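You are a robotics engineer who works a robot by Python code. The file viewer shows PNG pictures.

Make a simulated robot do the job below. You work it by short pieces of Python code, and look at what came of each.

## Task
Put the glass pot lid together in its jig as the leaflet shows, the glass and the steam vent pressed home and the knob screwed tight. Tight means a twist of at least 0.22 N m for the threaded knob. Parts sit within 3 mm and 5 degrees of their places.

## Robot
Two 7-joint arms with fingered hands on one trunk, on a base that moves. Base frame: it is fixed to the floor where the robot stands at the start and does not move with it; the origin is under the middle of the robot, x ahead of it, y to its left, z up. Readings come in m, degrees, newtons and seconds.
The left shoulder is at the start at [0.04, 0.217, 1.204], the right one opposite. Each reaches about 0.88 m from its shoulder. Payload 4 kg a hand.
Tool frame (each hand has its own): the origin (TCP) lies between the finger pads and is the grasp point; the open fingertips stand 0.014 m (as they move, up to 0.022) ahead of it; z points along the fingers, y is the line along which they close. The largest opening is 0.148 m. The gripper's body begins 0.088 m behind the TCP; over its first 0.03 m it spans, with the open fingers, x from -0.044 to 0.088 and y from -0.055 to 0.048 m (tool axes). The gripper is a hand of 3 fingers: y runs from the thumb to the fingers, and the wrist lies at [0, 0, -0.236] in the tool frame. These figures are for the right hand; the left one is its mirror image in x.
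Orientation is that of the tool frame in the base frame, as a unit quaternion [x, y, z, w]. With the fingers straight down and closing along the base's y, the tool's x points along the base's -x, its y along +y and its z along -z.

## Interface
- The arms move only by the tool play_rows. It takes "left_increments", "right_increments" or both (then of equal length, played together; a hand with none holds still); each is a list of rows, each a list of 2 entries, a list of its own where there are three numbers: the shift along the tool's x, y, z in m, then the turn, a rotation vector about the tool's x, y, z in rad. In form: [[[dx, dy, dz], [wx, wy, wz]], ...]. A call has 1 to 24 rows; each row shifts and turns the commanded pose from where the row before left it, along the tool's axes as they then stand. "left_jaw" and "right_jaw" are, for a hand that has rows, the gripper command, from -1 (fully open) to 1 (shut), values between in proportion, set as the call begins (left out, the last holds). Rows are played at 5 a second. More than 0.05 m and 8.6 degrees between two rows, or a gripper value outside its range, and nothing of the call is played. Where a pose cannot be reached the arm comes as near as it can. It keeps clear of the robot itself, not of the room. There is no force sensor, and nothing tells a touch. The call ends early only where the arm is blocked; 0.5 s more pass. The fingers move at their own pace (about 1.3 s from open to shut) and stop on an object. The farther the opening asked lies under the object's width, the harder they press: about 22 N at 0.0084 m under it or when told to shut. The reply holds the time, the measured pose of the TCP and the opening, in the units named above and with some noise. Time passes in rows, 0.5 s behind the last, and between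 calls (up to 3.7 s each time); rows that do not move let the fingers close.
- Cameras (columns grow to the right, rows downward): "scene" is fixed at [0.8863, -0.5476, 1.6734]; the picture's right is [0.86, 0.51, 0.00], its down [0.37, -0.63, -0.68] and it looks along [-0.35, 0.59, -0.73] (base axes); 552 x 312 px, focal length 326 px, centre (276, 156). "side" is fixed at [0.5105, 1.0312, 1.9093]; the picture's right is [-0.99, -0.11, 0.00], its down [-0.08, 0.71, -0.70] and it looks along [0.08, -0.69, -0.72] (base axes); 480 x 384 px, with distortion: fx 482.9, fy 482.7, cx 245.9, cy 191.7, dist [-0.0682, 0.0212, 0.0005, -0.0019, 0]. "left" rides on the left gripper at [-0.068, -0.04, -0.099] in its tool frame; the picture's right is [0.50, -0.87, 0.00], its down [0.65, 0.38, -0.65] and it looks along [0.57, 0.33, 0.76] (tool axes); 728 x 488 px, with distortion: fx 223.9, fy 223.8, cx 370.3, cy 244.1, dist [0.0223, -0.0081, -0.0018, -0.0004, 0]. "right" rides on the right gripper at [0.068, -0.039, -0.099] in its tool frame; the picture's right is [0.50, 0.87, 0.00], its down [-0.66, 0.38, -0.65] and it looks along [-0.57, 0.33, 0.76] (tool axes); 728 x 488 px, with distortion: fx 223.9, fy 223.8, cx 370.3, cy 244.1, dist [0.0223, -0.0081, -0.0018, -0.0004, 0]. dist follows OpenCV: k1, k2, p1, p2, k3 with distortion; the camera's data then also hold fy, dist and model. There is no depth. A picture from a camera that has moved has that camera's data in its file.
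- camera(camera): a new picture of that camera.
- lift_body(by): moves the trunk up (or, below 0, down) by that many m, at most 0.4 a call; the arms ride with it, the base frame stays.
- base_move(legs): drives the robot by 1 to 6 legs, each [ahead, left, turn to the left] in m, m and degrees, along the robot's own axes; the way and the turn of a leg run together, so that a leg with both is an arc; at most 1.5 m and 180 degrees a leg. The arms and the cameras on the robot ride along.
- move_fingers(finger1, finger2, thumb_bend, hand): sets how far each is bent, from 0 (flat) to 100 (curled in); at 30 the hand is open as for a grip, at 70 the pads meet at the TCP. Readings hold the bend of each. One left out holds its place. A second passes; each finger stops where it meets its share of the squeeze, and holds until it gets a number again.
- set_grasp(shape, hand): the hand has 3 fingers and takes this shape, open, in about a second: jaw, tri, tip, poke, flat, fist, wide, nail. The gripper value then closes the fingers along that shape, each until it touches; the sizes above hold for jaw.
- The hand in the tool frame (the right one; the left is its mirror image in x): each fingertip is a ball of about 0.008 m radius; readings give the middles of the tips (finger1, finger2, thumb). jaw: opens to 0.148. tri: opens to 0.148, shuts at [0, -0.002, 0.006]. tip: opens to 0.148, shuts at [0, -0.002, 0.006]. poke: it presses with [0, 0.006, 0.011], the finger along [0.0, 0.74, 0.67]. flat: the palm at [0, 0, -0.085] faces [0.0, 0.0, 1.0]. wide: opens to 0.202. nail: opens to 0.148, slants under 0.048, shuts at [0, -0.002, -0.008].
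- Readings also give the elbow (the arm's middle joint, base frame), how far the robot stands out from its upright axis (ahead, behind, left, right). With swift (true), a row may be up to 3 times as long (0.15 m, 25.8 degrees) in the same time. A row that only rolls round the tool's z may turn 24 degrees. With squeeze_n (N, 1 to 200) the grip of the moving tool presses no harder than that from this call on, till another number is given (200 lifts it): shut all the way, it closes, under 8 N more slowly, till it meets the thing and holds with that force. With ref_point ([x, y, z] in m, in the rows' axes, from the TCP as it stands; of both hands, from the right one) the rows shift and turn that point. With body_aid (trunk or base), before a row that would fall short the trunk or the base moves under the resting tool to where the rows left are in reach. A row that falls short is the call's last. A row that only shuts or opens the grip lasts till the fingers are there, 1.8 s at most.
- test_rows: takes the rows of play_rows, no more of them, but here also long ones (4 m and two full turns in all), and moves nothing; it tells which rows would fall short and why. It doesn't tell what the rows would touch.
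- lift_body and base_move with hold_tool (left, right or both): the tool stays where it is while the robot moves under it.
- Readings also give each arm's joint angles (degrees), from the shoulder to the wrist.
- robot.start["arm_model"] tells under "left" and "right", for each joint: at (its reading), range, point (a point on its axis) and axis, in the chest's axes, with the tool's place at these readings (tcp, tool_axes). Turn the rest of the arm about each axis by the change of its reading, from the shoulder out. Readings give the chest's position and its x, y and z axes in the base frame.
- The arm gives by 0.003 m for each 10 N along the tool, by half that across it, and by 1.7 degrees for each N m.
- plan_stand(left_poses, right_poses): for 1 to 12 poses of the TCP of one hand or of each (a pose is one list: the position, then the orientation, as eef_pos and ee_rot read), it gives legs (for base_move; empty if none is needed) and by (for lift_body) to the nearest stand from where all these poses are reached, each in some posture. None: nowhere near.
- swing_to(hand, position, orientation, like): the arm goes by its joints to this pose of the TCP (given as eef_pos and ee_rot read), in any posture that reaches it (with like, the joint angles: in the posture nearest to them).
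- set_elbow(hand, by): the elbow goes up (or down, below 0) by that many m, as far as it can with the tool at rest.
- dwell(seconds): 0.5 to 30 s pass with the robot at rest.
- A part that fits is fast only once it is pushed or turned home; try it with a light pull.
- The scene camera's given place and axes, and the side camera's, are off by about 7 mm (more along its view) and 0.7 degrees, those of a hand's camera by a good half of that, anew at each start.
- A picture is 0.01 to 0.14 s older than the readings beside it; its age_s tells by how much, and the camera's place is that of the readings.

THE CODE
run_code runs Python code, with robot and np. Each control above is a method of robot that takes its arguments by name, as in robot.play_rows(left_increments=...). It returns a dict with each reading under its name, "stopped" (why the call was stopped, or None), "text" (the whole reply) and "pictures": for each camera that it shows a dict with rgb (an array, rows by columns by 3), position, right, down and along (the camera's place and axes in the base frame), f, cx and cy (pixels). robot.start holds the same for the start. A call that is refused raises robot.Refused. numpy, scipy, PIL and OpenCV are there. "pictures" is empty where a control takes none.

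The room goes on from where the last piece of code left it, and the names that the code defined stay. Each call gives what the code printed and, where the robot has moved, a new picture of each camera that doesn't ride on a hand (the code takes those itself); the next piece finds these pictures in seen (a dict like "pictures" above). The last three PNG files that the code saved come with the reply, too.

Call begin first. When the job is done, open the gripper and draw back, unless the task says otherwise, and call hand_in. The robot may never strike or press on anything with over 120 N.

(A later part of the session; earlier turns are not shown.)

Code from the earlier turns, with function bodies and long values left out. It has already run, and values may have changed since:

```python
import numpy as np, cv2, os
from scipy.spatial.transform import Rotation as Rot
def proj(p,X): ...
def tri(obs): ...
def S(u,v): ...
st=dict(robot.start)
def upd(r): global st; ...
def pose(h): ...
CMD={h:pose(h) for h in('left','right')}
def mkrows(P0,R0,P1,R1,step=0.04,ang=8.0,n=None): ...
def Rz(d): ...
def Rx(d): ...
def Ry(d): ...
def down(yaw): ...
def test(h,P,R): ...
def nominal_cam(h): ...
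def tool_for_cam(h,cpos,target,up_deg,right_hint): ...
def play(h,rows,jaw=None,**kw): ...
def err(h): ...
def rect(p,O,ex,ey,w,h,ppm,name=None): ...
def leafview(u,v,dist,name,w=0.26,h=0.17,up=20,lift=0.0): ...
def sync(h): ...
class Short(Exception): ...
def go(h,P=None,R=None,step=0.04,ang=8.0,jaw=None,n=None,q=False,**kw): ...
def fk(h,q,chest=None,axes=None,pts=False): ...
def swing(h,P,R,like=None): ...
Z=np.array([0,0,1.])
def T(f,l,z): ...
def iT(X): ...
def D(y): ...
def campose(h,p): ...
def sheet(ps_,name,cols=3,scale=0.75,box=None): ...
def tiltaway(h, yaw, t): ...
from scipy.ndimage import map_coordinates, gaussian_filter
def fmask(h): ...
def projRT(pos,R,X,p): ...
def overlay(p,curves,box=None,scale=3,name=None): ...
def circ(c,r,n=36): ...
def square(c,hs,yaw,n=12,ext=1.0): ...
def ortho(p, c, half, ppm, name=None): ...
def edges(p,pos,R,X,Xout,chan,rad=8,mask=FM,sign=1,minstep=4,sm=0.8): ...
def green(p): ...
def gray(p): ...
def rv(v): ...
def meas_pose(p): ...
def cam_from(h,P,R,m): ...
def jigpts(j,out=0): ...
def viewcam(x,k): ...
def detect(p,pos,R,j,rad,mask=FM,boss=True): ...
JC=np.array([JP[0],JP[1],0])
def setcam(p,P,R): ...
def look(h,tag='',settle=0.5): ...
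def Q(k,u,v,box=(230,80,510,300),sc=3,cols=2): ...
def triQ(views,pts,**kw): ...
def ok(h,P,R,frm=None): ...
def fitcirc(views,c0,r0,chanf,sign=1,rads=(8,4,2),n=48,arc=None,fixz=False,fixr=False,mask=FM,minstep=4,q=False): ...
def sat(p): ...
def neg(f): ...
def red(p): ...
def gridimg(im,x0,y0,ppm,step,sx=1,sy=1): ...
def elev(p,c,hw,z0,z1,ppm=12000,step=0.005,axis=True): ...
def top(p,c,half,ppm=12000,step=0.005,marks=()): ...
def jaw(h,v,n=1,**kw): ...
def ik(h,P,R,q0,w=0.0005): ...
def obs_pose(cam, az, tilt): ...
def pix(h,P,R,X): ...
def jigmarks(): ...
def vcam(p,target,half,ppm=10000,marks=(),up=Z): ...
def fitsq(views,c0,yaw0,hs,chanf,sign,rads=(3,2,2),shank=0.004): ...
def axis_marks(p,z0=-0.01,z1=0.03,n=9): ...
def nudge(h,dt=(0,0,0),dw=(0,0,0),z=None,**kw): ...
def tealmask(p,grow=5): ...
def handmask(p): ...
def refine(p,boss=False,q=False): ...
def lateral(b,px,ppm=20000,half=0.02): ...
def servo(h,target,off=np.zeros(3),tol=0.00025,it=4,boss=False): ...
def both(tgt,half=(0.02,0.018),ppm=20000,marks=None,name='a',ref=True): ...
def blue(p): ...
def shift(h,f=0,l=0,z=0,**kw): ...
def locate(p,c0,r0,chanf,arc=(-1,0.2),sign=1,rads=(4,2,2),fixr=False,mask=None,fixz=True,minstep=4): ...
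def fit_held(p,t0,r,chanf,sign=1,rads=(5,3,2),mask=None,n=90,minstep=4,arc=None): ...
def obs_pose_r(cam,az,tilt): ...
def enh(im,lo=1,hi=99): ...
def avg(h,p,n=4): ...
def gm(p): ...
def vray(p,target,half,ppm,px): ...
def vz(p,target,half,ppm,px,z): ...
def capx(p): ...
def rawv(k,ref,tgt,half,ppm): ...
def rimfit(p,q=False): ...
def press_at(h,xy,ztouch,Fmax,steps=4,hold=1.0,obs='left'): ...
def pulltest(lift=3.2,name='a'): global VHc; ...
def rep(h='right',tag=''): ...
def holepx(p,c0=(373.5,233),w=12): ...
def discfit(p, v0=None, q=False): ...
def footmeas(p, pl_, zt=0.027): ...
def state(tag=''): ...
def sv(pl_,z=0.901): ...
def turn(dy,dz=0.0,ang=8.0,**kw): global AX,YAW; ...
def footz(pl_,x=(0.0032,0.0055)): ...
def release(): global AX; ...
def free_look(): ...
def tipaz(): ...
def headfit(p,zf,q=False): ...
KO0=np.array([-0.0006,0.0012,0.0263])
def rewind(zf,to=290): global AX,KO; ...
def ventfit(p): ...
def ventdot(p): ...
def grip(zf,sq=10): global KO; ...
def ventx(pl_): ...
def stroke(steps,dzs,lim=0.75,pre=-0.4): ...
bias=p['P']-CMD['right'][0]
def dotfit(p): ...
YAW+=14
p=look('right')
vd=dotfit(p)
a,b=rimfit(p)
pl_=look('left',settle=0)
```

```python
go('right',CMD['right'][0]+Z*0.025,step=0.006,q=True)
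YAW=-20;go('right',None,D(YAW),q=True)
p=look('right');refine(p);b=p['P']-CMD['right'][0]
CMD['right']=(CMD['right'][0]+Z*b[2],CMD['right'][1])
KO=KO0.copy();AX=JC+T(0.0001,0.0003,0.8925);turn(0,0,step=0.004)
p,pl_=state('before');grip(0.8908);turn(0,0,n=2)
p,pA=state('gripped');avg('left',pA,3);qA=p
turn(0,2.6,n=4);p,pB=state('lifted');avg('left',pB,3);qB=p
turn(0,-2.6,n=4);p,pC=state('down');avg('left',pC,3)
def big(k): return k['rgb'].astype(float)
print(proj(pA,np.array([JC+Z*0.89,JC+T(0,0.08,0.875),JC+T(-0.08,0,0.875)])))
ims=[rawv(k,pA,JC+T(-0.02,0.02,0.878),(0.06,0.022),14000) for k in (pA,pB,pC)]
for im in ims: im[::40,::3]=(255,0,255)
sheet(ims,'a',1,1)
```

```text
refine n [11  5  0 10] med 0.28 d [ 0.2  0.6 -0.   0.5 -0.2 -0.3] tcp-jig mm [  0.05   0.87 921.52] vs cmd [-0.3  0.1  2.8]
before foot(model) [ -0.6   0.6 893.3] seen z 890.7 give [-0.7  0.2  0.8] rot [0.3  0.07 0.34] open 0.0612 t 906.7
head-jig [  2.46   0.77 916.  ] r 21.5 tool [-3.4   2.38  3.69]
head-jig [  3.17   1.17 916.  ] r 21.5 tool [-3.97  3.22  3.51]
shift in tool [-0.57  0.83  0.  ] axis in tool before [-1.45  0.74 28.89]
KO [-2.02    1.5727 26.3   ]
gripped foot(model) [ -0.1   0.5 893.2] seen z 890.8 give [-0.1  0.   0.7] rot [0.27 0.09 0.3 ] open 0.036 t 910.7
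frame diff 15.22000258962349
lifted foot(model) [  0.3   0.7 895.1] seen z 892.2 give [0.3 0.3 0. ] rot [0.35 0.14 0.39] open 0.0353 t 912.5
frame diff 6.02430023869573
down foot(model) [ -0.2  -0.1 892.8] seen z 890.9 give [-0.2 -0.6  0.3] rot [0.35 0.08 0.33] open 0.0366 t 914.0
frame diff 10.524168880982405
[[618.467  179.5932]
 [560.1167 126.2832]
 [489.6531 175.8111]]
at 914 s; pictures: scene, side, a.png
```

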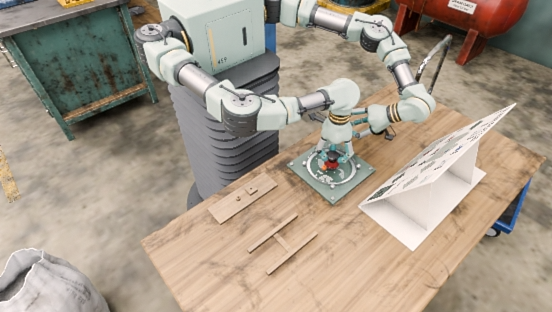

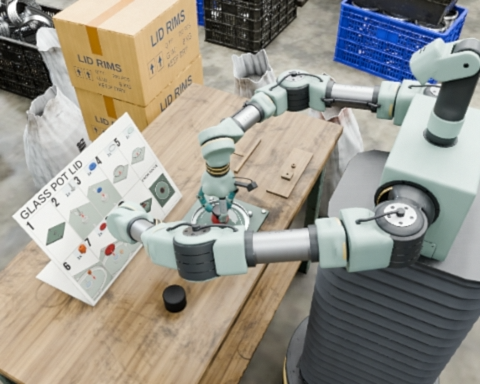

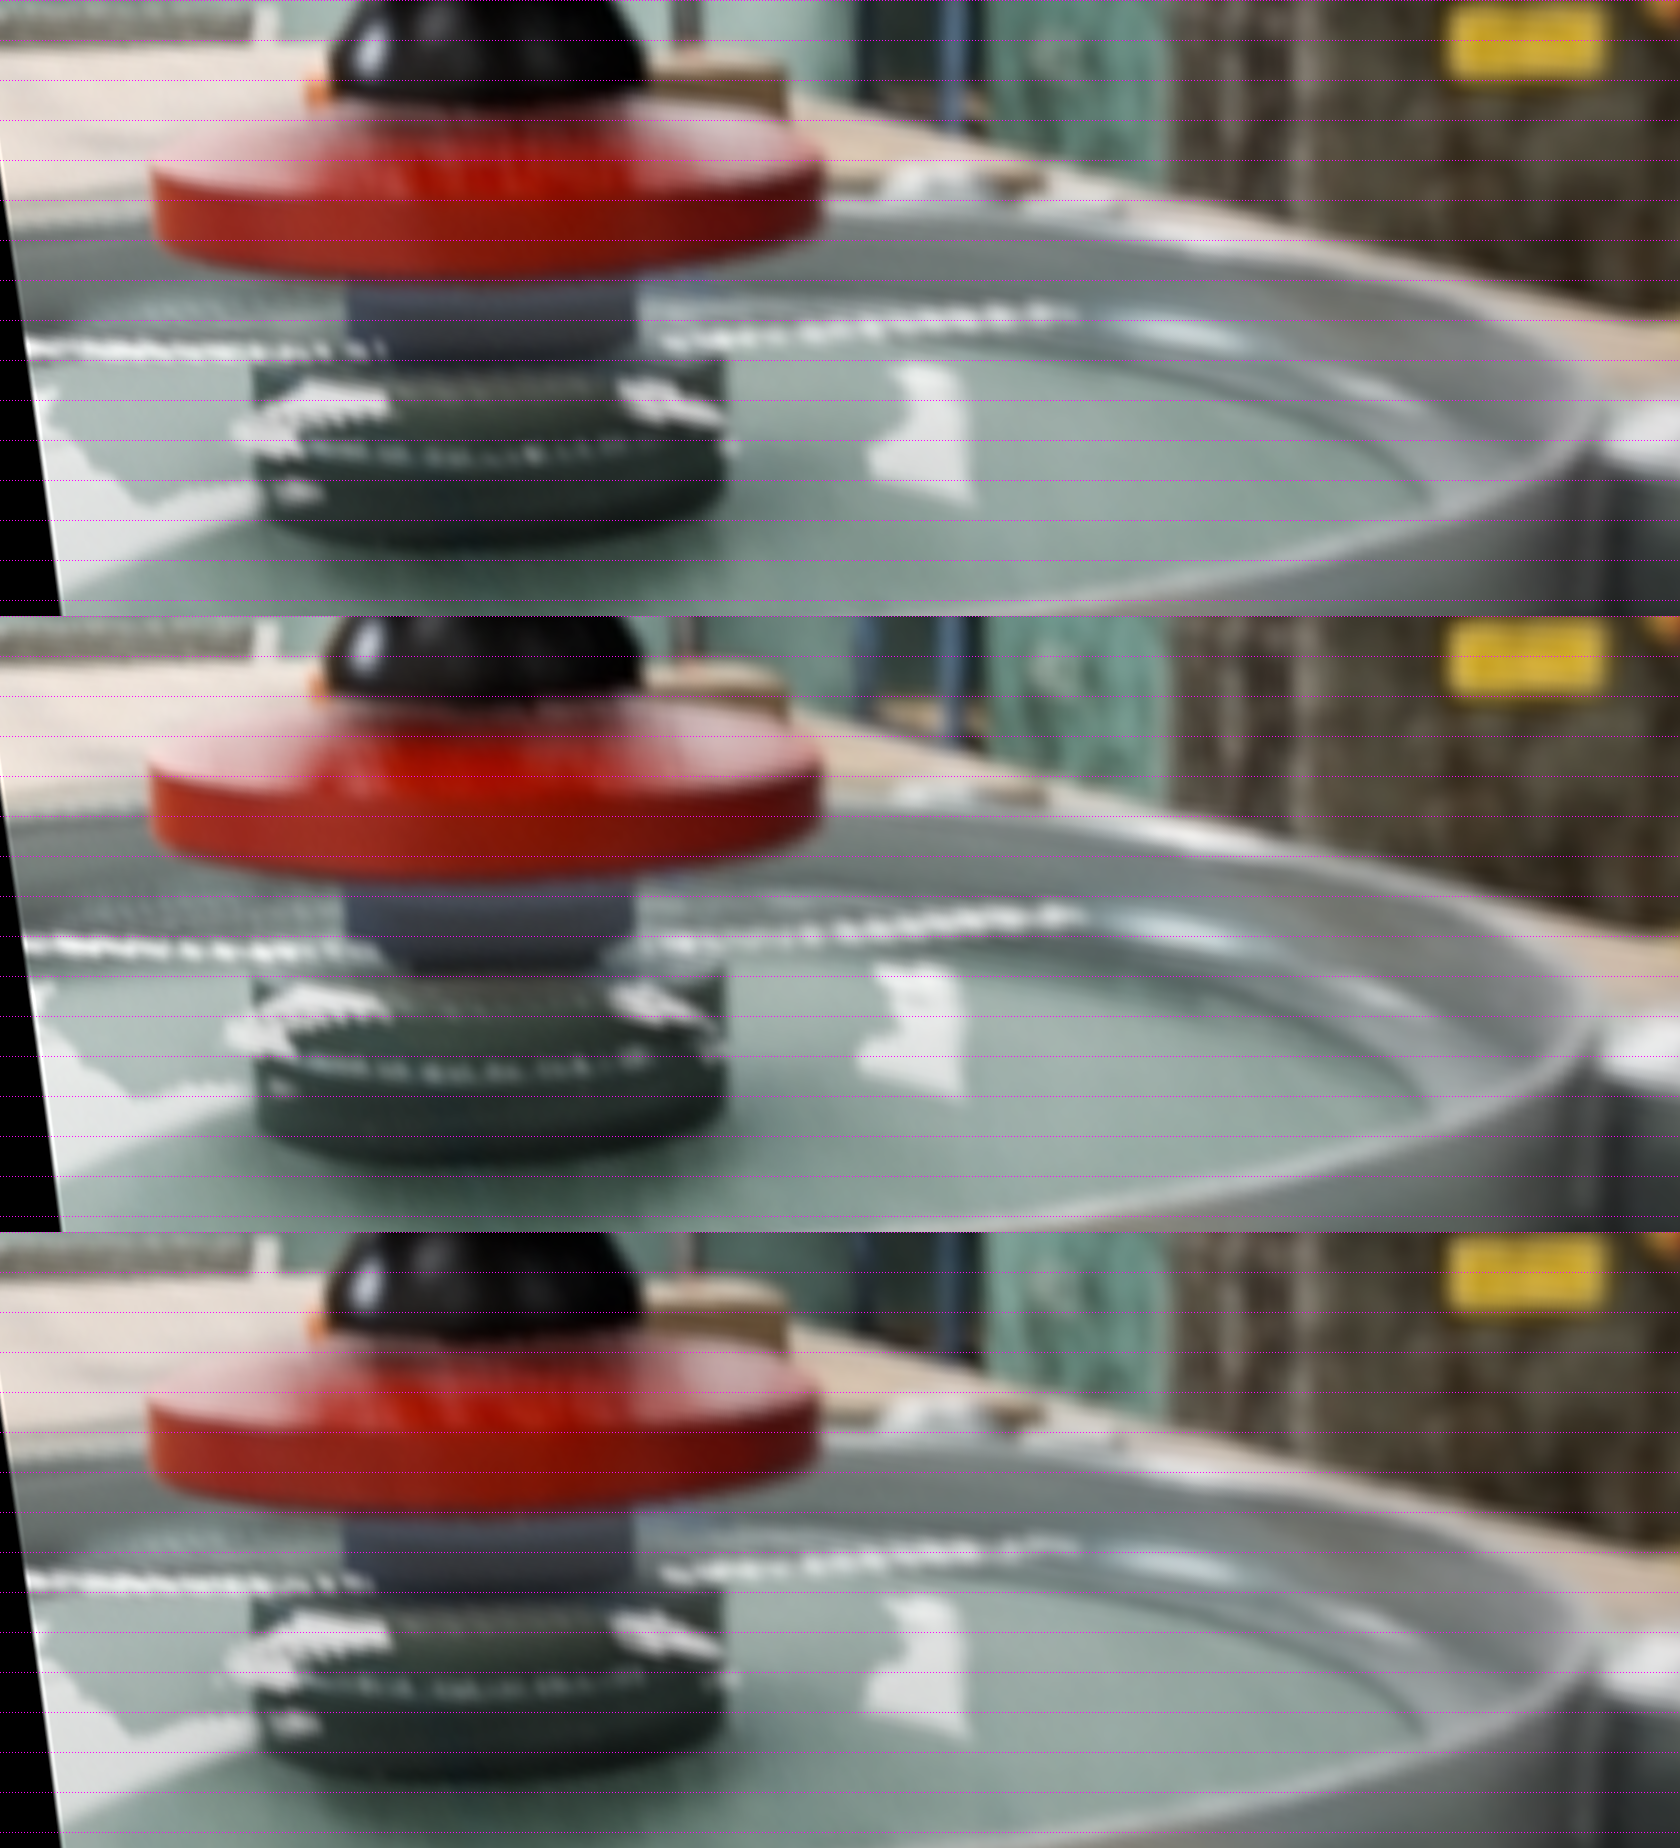

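```python
def unstroke():
    out=[]
    for s in (77.5,)*4:
        turn(s,0.215);p,pl_=state(str(YAW));out.append(sv(pl_))
    return out
def regrip(to,zf):
    global KO,AX
    jaw('right',0.15,n=2)
    KO=KO0.copy();AX=JC+T(0.0001,0.0003,zf+0.0017);d=to-YAW
    turn(d/2,ang=8.5);turn(d/2,ang=8.5)
    p,pl_=state('free');grip(zf);turn(0,0,n=2);return pl_
ims=unstroke()
k=regrip(-20,0.8917);ims+=[sv(k)]
ims+=unstroke()
sheet(ims,'a',3,1)
```

```text
57.5 foot(model) [ -0.    0.  892.7] seen z 891.7 give [ 0.  -0.4  0. ] rot [0.36 0.22 0.14] open 0.0366 t 917.0
135.0 foot(model) [  0.4  -0.  893. ] seen z 892.0 give [ 0.4 -0.4  0.1] rot [0.35 0.06 0.04] open 0.0366 t 920.0
212.5 foot(model) [  0.5   1.  893.1] seen z 892.0 give [0.4 0.5 0. ] rot [ 0.35 -0.22  0.17] open 0.0368 t 923.1
290.0 foot(model) [ -0.7   0.4 893.5] seen z 892.0 give [-0.7 -0.1  0.2] rot [0.29 0.08 0.1 ] open 0.0363 t 926.1
free foot(model) [  0.4   1.  893.5] seen z 892.4 give [0.3 0.5 0. ] rot [ 0.33 -0.02  0.15] open 0.0626 t 936.7
head-jig [  2.45   0.69 916.9 ] r 21.6 tool [-2.5   1.67  2.99]
head-jig [  3.36   1.21 916.9 ] r 21.5 tool [-3.05  3.27  2.24]
shift in tool [-0.55  1.6   0.  ] axis in tool before [-0.5   0.07 28.19]
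KO [-1.0533  1.6721 26.3   ]
57.5 foot(model) [  0.5   0.9 892.8] seen z 892.4 give [ 0.5  0.3 -0.9] rot [ 0.53 -0.05  0.05] open 0.036 t 942.8
135.0 foot(model) [  0.6   0.4 892.9] seen z 892.6 give [ 0.6 -0.1 -0.9] rot [ 0.32 -0.02  0.04] open 0.0363 t 946.1
212.5 foot(model) [  1.5   0.8 892.9] seen z 892.8 give [ 1.6  0.4 -1.1] rot [ 0.38  0.29 -0.02] open 0.0363 t 949.1
290.0 foot(model) [  0.3   0.7 893.5] seen z 892.8 give [ 0.3  0.2 -0.8] rot [ 0.4   0.16 -0.02] open 0.0363 t 952.3
at 952 s; pictures: scene, side, a.png
```

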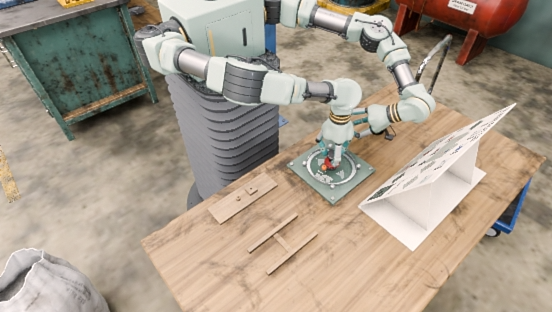

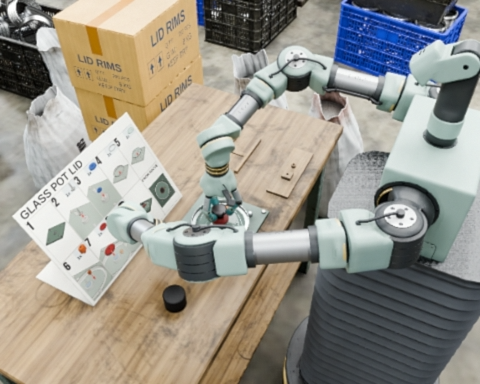

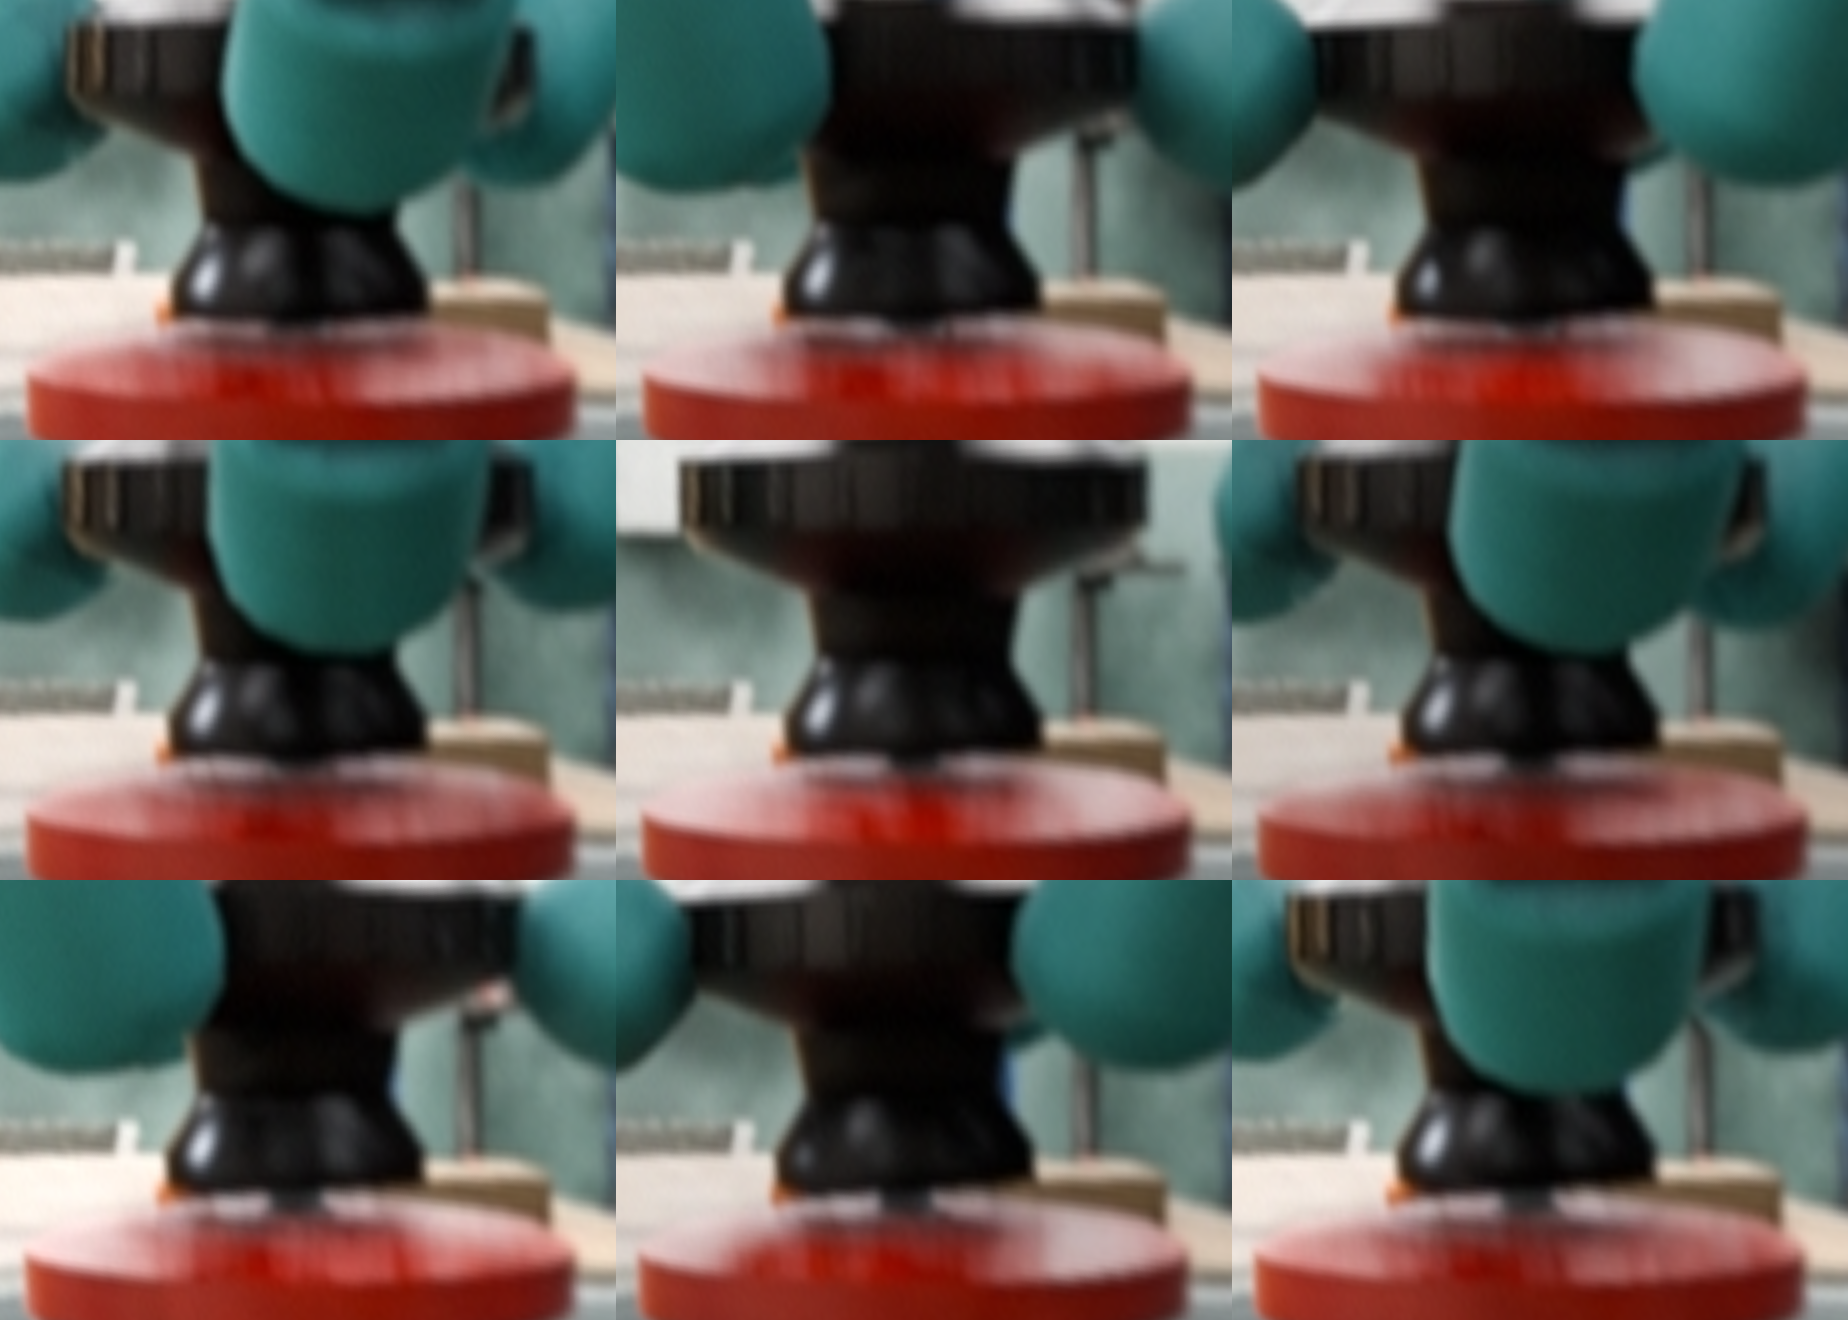

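```python
def unstroke():
    out=[];turn(0,-0.5,n=1)
    for s in (155,155):
        turn(s,0.43);p,pl_=state(str(YAW));out.append(sv(pl_))
    return out
k=regrip(-20,0.8928);ims=[sv(k)]+unstroke()
k=regrip(-20,0.8936);ims+=[sv(k)]+unstroke()
turn(0,2.5,n=4);p,pl_=state('lift');ims.append(sv(pl_))
sheet(ims,'a',3,1)
```

```text
free foot(model) [  0.6   0.6 893. ] seen z 893.0 give [ 0.6  0.2 -1.5] rot [0.31 0.11 0.01] open 0.0614 t 962.6
head-jig [  2.22   0.65 918.  ] r 21.5 tool [-1.88  1.88  1.63]
head-jig [  2.5   1.1 918. ] r 21.5 tool [-2.    2.5   1.09]
shift in tool [-0.11  0.62  0.  ] axis in tool before [-0.14  0.45 26.84]
KO [-0.256   1.0665 26.3   ]
135.0 foot(model) [  1.7   0.7 892.4] seen z 893.8 give [ 1.7  0.3 -2. ] rot [ 0.16  0.11 -0.23] open 0.0373 t 971.0
290.0 foot(model) [  1.1   1.1 892.9] seen z 893.8 give [ 1.   0.7 -2. ] rot [ 0.17 -0.23 -0.06] open 0.0377 t 976.0
free foot(model) [  1.    1.3 892.5] seen z 894.1 give [ 0.9  1.  -2.8] rot [0.15 0.11 0.16] open 0.062 t 986.6
head-jig [  2.07   0.66 918.8 ] r 21.6 tool [-1.75  0.88  0.06]
head-jig [  3.18   1.75 918.8 ] r 21.6 tool [-2.17  2.38 -0.41]
shift in tool [-0.42  1.5   0.  ] axis in tool before [-0.1  -0.46 25.27]
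KO [-0.518   1.0409 26.3   ]
135.0 foot(model) [  2.4   1.3 890.9] seen z 894.6 give [ 2.4  0.7 -4.4] rot [ 0.57 -0.03 -0.26] open 0.0341 t 995.0
290.0 foot(model) [  1.9   1.3 891.9] seen z 896.6 give [ 1.9  0.9 -3.7] rot [ 0.27  0.2  -0.19] open 0.0273 t 1000.0
lift foot(model) [  1.3   0.9 894.1] seen z 896.6 give [ 1.3  0.5 -4.1] rot [ 0.32  0.18 -0.2 ] open 0.0273 t 1001.4
at 1001 s; pictures: scene, side, a.png
```

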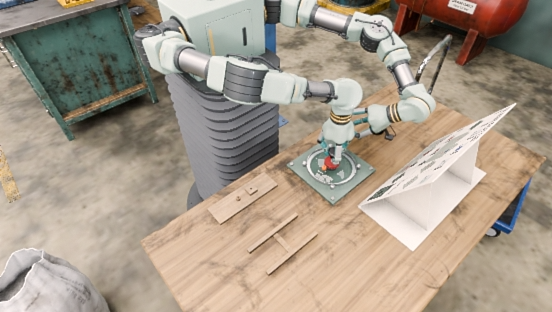

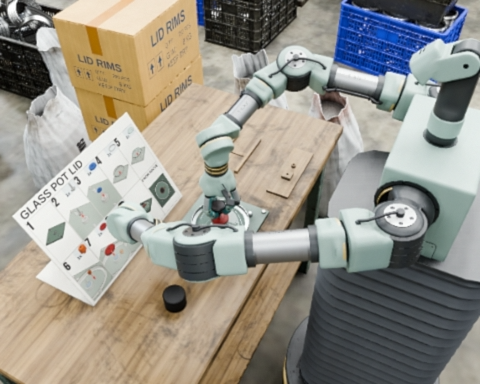

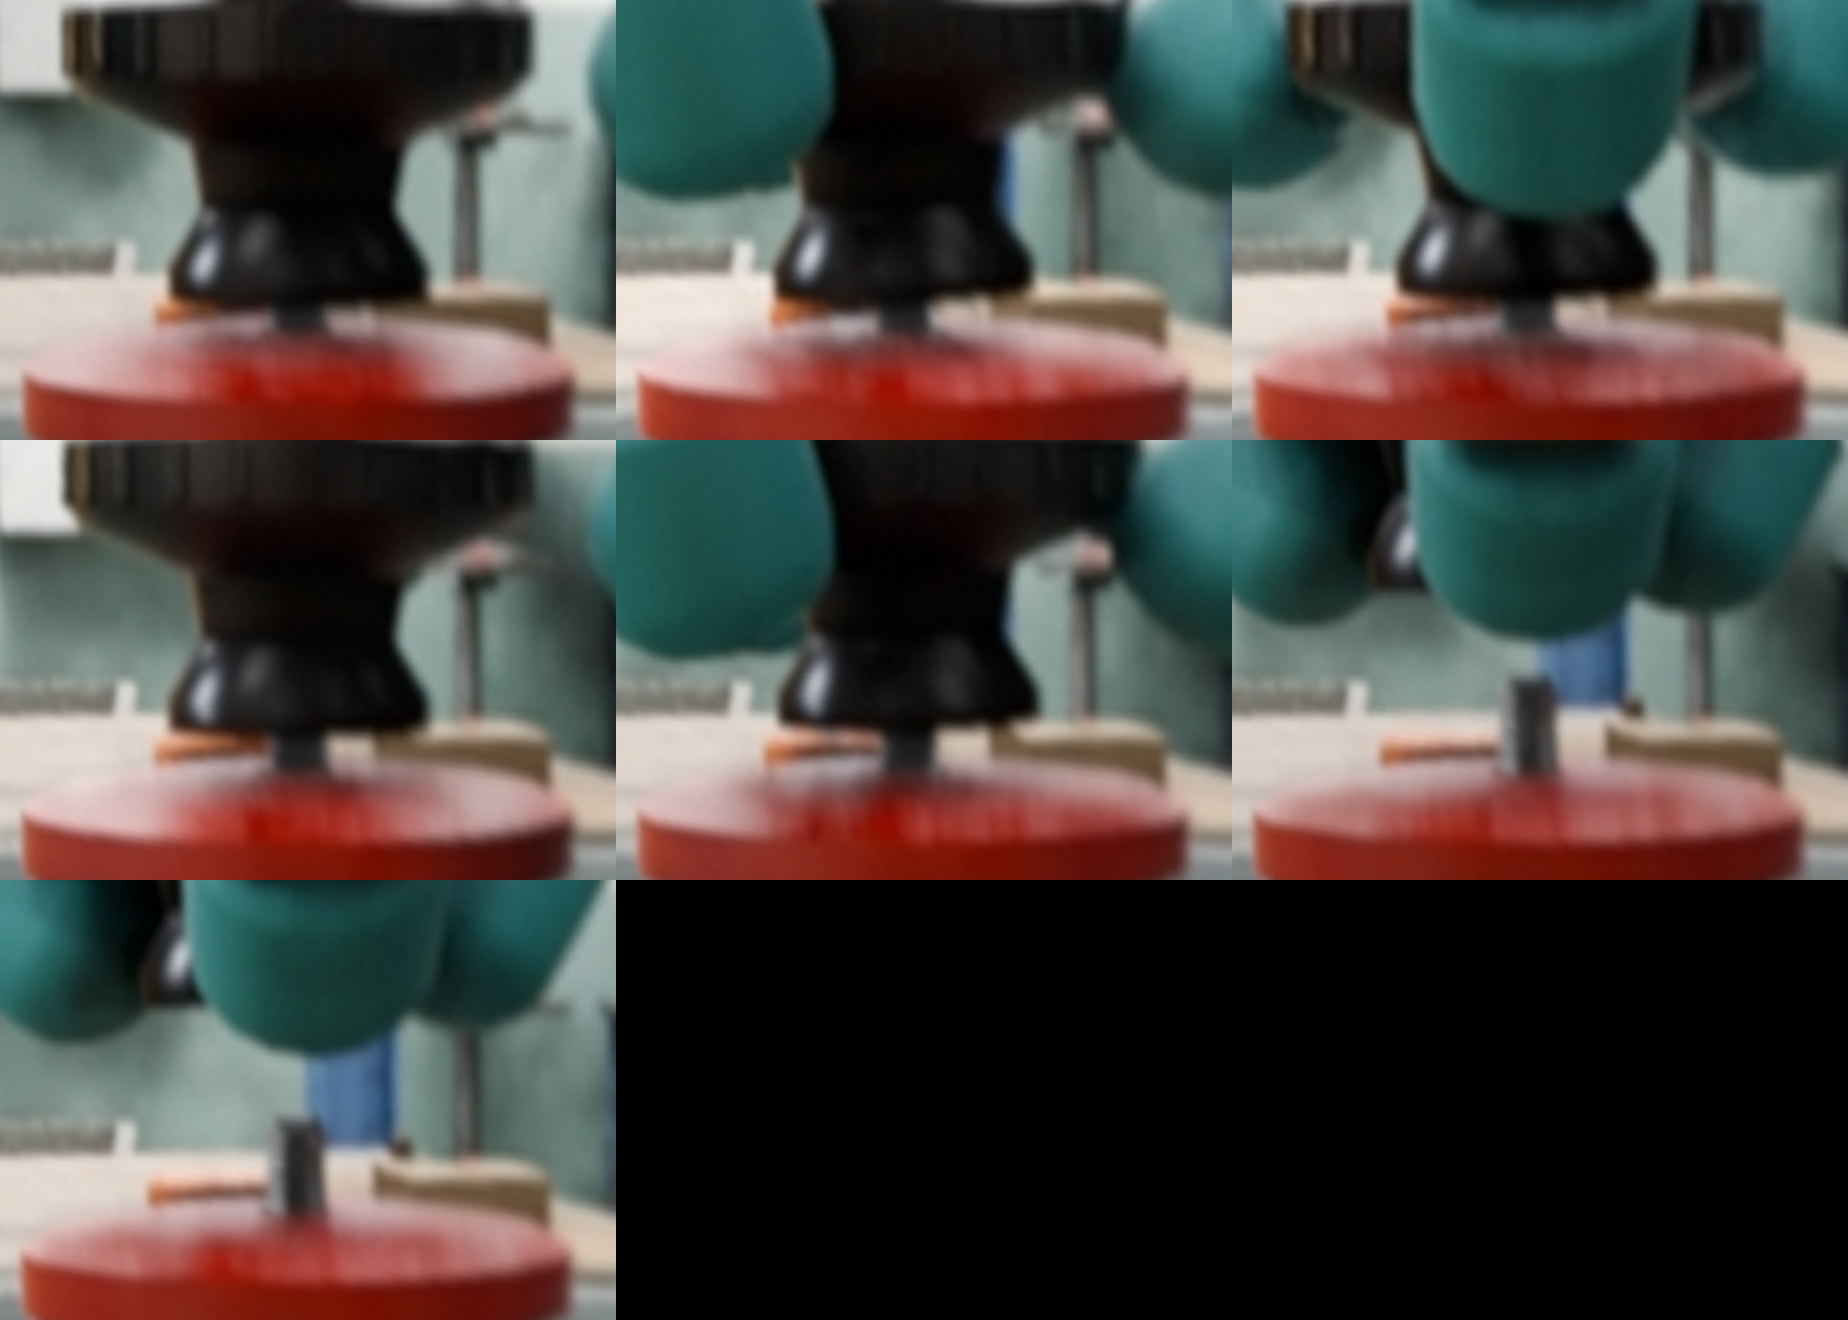

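```python
go('right',CMD['right'][0]+Z*0.018,step=0.006,q=True)
YAW=215;go('right',None,D(YAW),q=True);p=look('right');refine(p);pl_=look('left',settle=0)
ims=[vcam(pl_,p['P']+Z*0.0,(0.035,0.028),9000,[axis_marks(p,-0.02,0.02)])]
YAW=90;go('right',None,D(YAW),q=True);p=look('right');refine(p);pl_=look('left',settle=0)
ims+=[vcam(pl_,p['P']+Z*0.0,(0.035,0.028),9000,[axis_marks(p,-0.02,0.02)]),cv2.resize(p['rgb'][185:305,298:448],(630,504),interpolation=cv2.INTER_CUBIC)]
print(np.degrees(Rot.from_matrix(p['R']@CMD['right'][1].T).as_rotvec()),st['right_fingertips'],st['chest position'])
sheet(ims,'a',3,1)
```

```text
refine n [14 10  9  3] med 0.2 d [ 0.3  0.2 -0.7  0.7 -0.4 -0.5] tcp-jig mm [  1.48   1.17 939.27] vs cmd [ 2.5  0.7 -3.2]
refine n [15  3 10 11] med 0.34 d [-0.5  0.3 -0.4  0.5 -0.1  0.5] tcp-jig mm [  1.11   0.55 939.1 ] vs cmd [ 2.2  0.1 -3.4]
[ 0.3086 -0.1885  0.1275] [[0.015, 0.0083, 0.0042], [-0.0162, 0.011, 0.0041], [-0.0002, -0.0164, 0.0039]] [0.1912, 0.2401, 1.2109]
at 1010 s; pictures: scene, side, a.png
```

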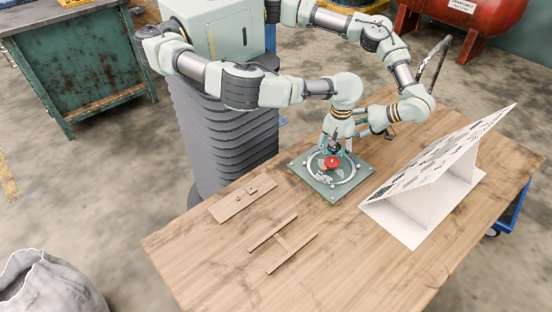

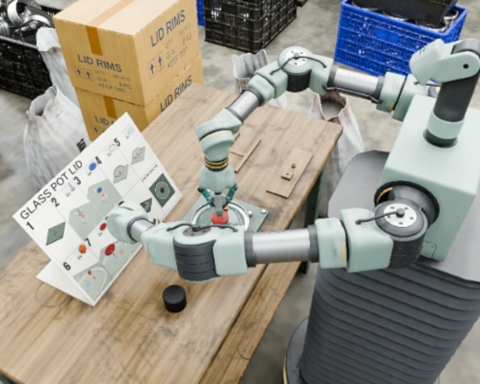

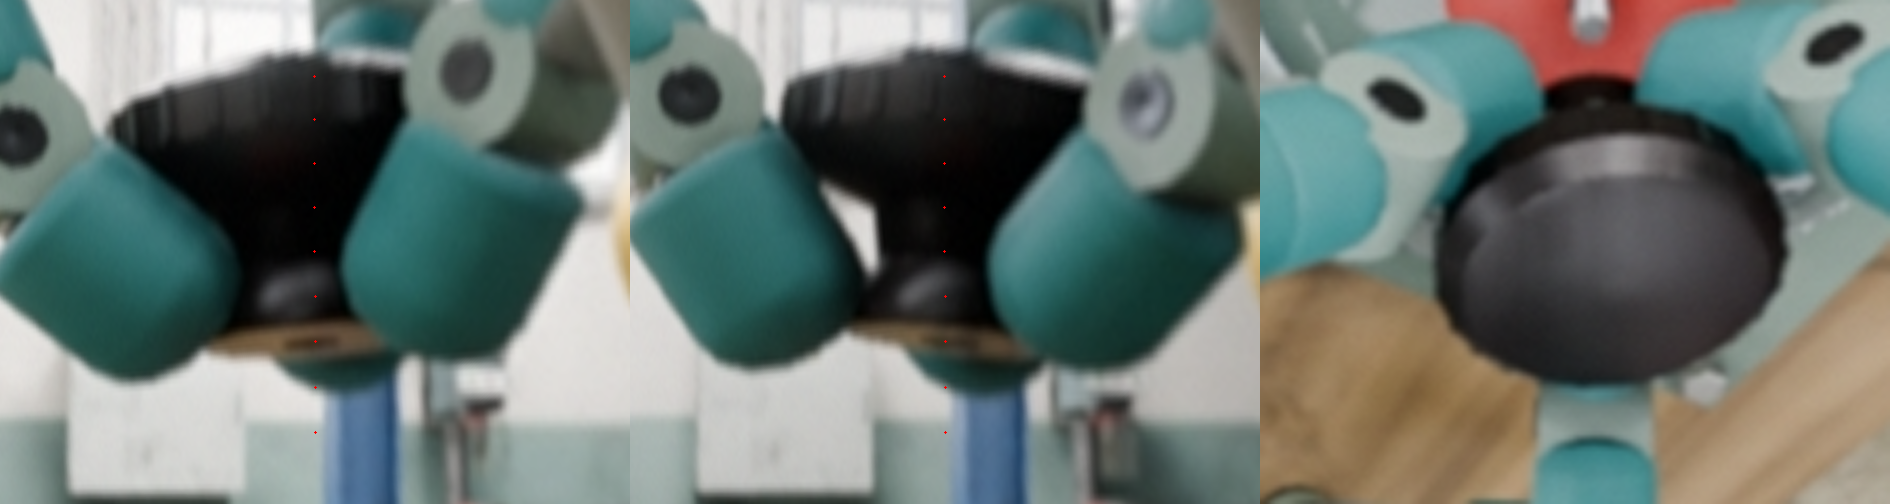

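```python
CMD['right']=(p['P'].copy(),CMD['right'][1])
go('right',[JC[0],JC[1],0.95],D(80),step=0.01,q=True)
KN=T(0.52,-0.145,0.874)
go('right',[KN[0],KN[1],0.95],step=0.03)
go('right',[KN[0],KN[1],0.875],step=0.012,q=True)
p=rep(tag='a');b=p['P']-CMD['right'][0]
go('right',[KN[0],KN[1],0.8642-b[2]],step=0.003,q=True);p1=rep(tag='b')
for v in (0.62,0.5,0.35,0.12):
    jaw('right',v,n=2);p2=rep(tag=str(v))
sheet([overlay(q,[],box=(270,150,480,330),scale=4) for q in (p1,p2)],'a',2,1)
```

```text
right at [ 0.44   -0.3126  0.9464] err mm [-1.8 -2.4 -3.6] deg [ 0.4 -0.3  0. ] open 0.0271 t 1015.0
a z 0.8719 cmd 0.875 open 0.027 r [17.1 18.9 16.4] tz [4.2 4.  3.9] ball z [0.8675 0.8679 0.868 ] t 1018.1
b z 0.8639 cmd 0.8673 open 0.027 r [17.1 18.9 16.4] tz [4.2 4.  3.9] ball z [0.8596 0.86   0.8599] t 1019.6
0.62 z 0.8639 cmd 0.8673 open 0.0274 r [17.7 19.4 16.7] tz [3.8 3.4 4.1] ball z [0.86   0.8607 0.8598] t 1021.1
0.5 z 0.8639 cmd 0.8673 open 0.0372 r [21.9 23.4 21. ] tz [3.5 2.4 4.4] ball z [0.8603 0.8617 0.8595] t 1022.3
0.35 z 0.8647 cmd 0.8673 open 0.0484 r [33.4 31.1 32.2] tz [5.9 5.3 5.9] ball z [0.8586 0.8595 0.8588] t 1024.0
0.12 z 0.8646 cmd 0.8673 open 0.065 r [40.6 40.  41.2] tz [6.5 6.  6.1] ball z [0.858  0.8587 0.8585] t 1025.9
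at 1026 s; pictures: scene, side, a.png
```

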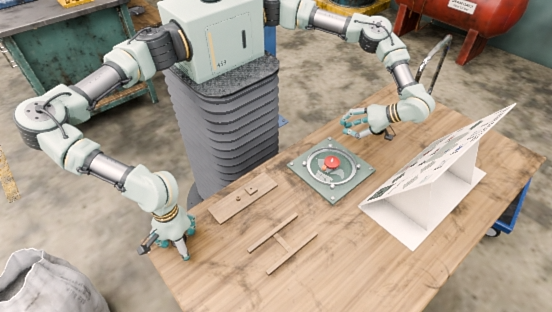

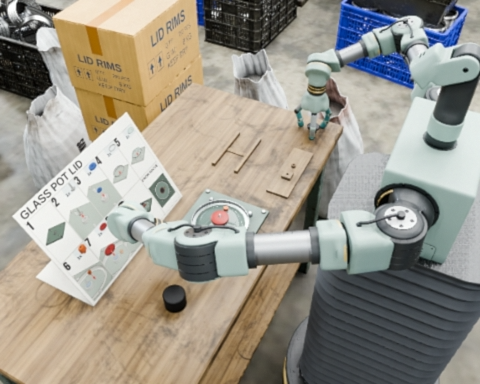

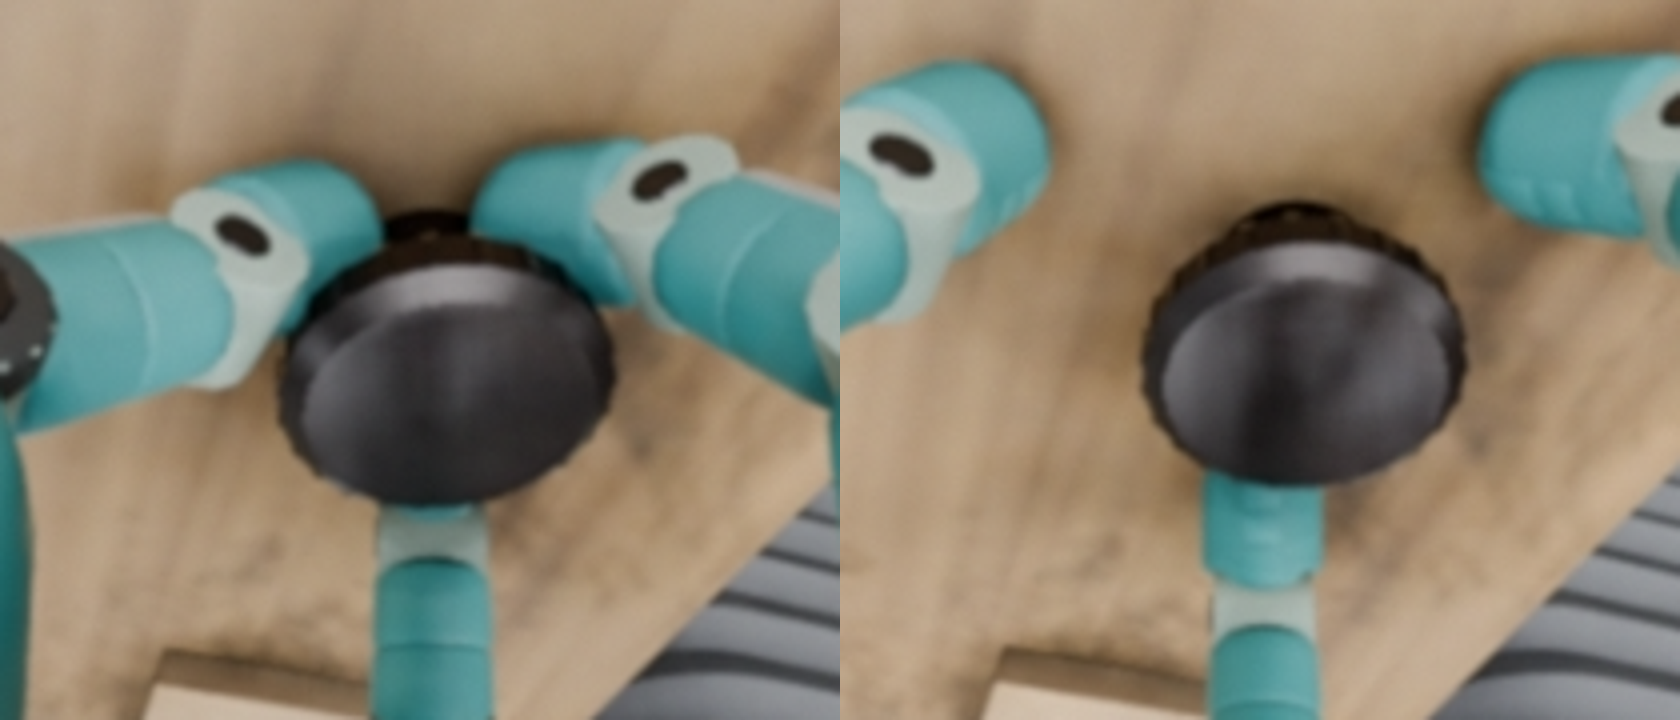

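```python
shift('right',z=3,n=2,jaw=0.0)
go('right',[KN[0],KN[1],0.95],step=0.012,q=True)
go('right',[JC[0],JC[1],0.95],step=0.04)
upd(robot.set_grasp(shape='nail',hand='right'));jaw('right',0.0,n=2);jaw('right',0.16,n=4)
def resync(h='right'):
    p=look(h);refine(p,q=True);b=p['P']-CMD[h][0];print('resync',(iT(b)*1000).round(1),np.degrees(Rot.from_matrix(p['R']@CMD[h][1].T).as_rotvec()).round(2));CMD[h]=(p['P'].copy(),CMD[h][1]);return p
go('right',[JC[0],JC[1],0.915],step=0.012,q=True);p=resync()
v,cur=discfit(p,np.r_[p['R'].T@(JC+Z*0.8875-p['P']),0,0]);DC=p['P']+p['R']@v[:3];print(iT(DC-JC)*1000)
go('right',[DC[0],DC[1],0.8935],step=0.006,q=True);p1=rep(tag='a');refine(p1)
jaw('right',0.22,n=4,squeeze_n=5);p2=rep(tag='b');refine(p2)
pl_=look('left',settle=0);tg=JC+[0,0,0.889]
sheet([vcam(pl_,tg,(0.045,0.03),10000),vcam(p2,tg,(0.045,0.03),10000)],'a',2,1)
```

```text
right at [0.6864 0.1527 0.9503] err mm [-0.6  0.6  0.3] deg [ 0.2 -0.1  0.2] open 0.0729 t 1032.4
resync [-0.1  0.2 -1. ] [ 0.21 -0.12  0.15]
centre [ 0.21 -0.39 26.61] tilt [ 0.4 -1. ] [47, 14, 0] med 0.13 hole bottom-jig [  0.3    0.11 882.38] top [  0.22  -0.05 890.38]
[  0.2487   0.0115 887.383 ]
a z 0.8946 cmd 0.8935 open 0.0616 r [37.9 38.1 39.3] tz [0.  0.9 0.5] ball z [0.8945 0.8939 0.8941] t 1040.3
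refine n [9 7 4 6] med 0.31 d [ 0.6 -0.1 -0.7  0.5 -0.7  0.2] tcp-jig mm [  0.63  -0.42 893.93] vs cmd [ 0.4 -0.4  0.4]
b z 0.8947 cmd 0.8935 open 0.0571 r [37.  36.7 37.4] tz [-2.8 -2.5 -2.8] ball z [0.8974 0.8974 0.8975] t 1041.9
refine n [9 7 4 6] med 0.33 d [ 0.7 -0.1 -0.8  0.4 -0.8  0.2] tcp-jig mm [  0.75  -0.48 893.94] vs cmd [ 0.5 -0.5  0.4]
at 1042 s; pictures: scene, side, a.png
```

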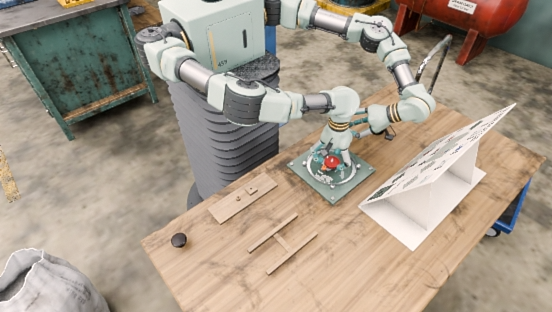

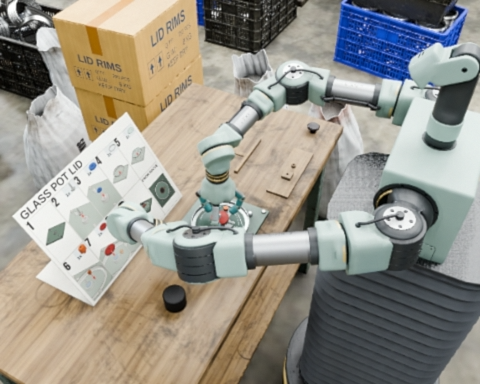

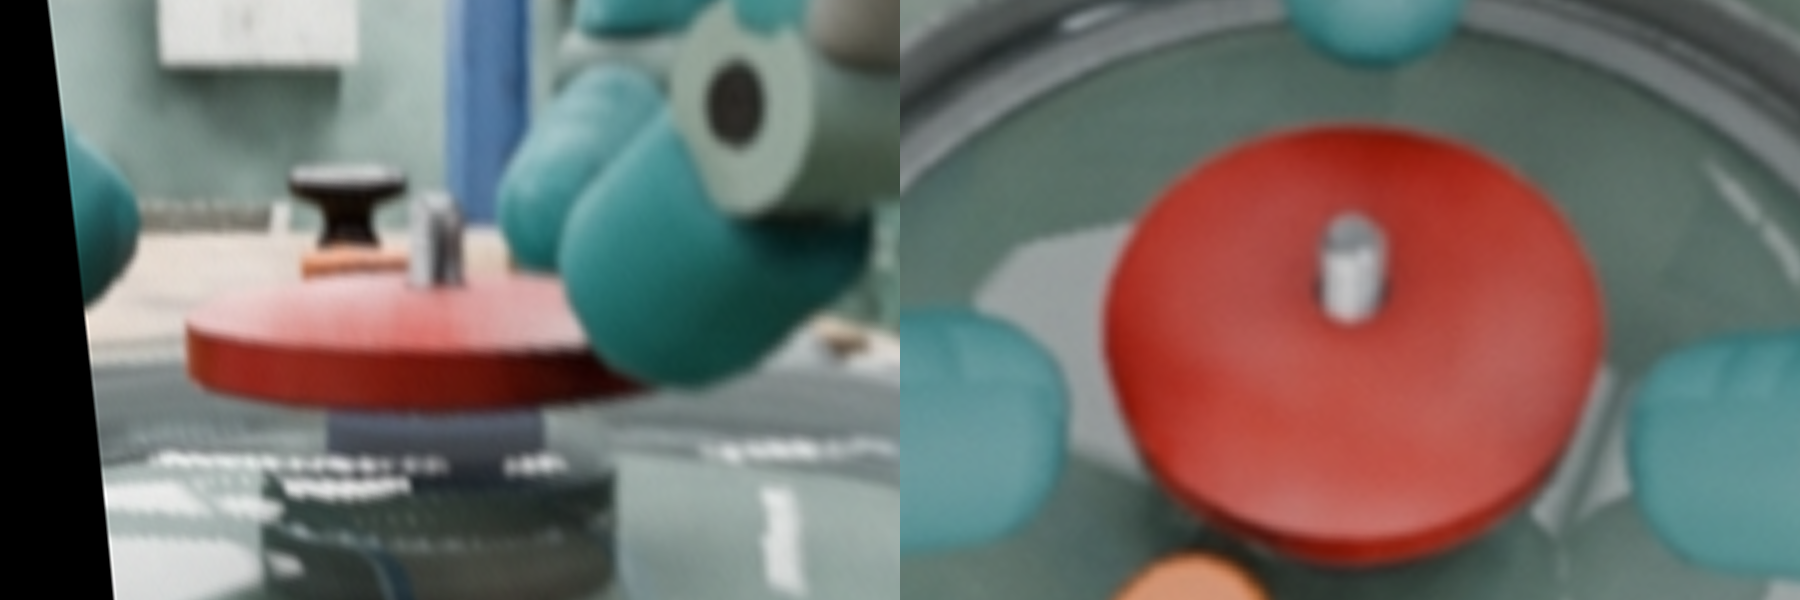

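```python
X0=CMD['right'][0][:2]+T(-0.0004,0.0004,0)[:2]
go('right',[*X0,0.888],step=0.003,q=True);p1=rep(tag='a')
go('right',[*X0,0.885],n=4,jaw=0.28,q=True);p2=rep(tag='b')
go('right',[*X0,0.8824],n=3,jaw=1.0,squeeze_n=5,q=True);upd(robot.dwell(seconds=0.7));p3=rep(tag='c')
pl_=look('left',settle=0);ims=[vcam(pl_,tg,(0.045,0.022),10000),vcam(p3,tg,(0.045,0.022),10000)]
go('right',[*X0,0.888],step=0.002,q=True);upd(robot.dwell(seconds=2));p4=rep(tag='d');refine(p4)
pl_=look('left',settle=0);ims+=[vcam(pl_,tg,(0.045,0.022),10000),vcam(p4,tg,(0.045,0.022),10000)]
v,cur=discfit(p4)
sheet(ims,'a',2,1)
```

```text
a z 0.889 cmd 0.888 open 0.0571 r [37.  36.7 37.4] tz [-2.8 -2.5 -2.8] ball z [0.8917 0.8916 0.8918] t 1043.4
b z 0.8857 cmd 0.885 open 0.053 r [34.5 34.6 35. ] tz [-5.  -5.8 -6. ] ball z [0.8906 0.8916 0.8917] t 1045.2
c z 0.8857 cmd 0.8824 open 0.0455 r [29.1 28.3 30.9] tz [-7.9 -8.9 -7.9] ball z [0.8935 0.8947 0.8936] t 1047.7
d z 0.8896 cmd 0.888 open 0.0455 r [28.6 28.3 30.9] tz [-8.  -8.9 -7.9] ball z [0.8975 0.8986 0.8974] t 1051.2
refine n [10  6  5  6] med 0.32 d [-0.  -0.9 -1.  -0.  -0.6  0.7] tcp-jig mm [  0.59  -0.07 888.57] vs cmd [ 0.7 -0.5  0.6]
centre [-0.29 -1.6  -3.37] tilt [-2.4  0.7] [16, 2, 21] med 0.08 hole bottom-jig [  1.99  -0.07 886.95] top [  2.34  -0.08 894.94]
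at 1051 s; pictures: scene, side, a.png
```

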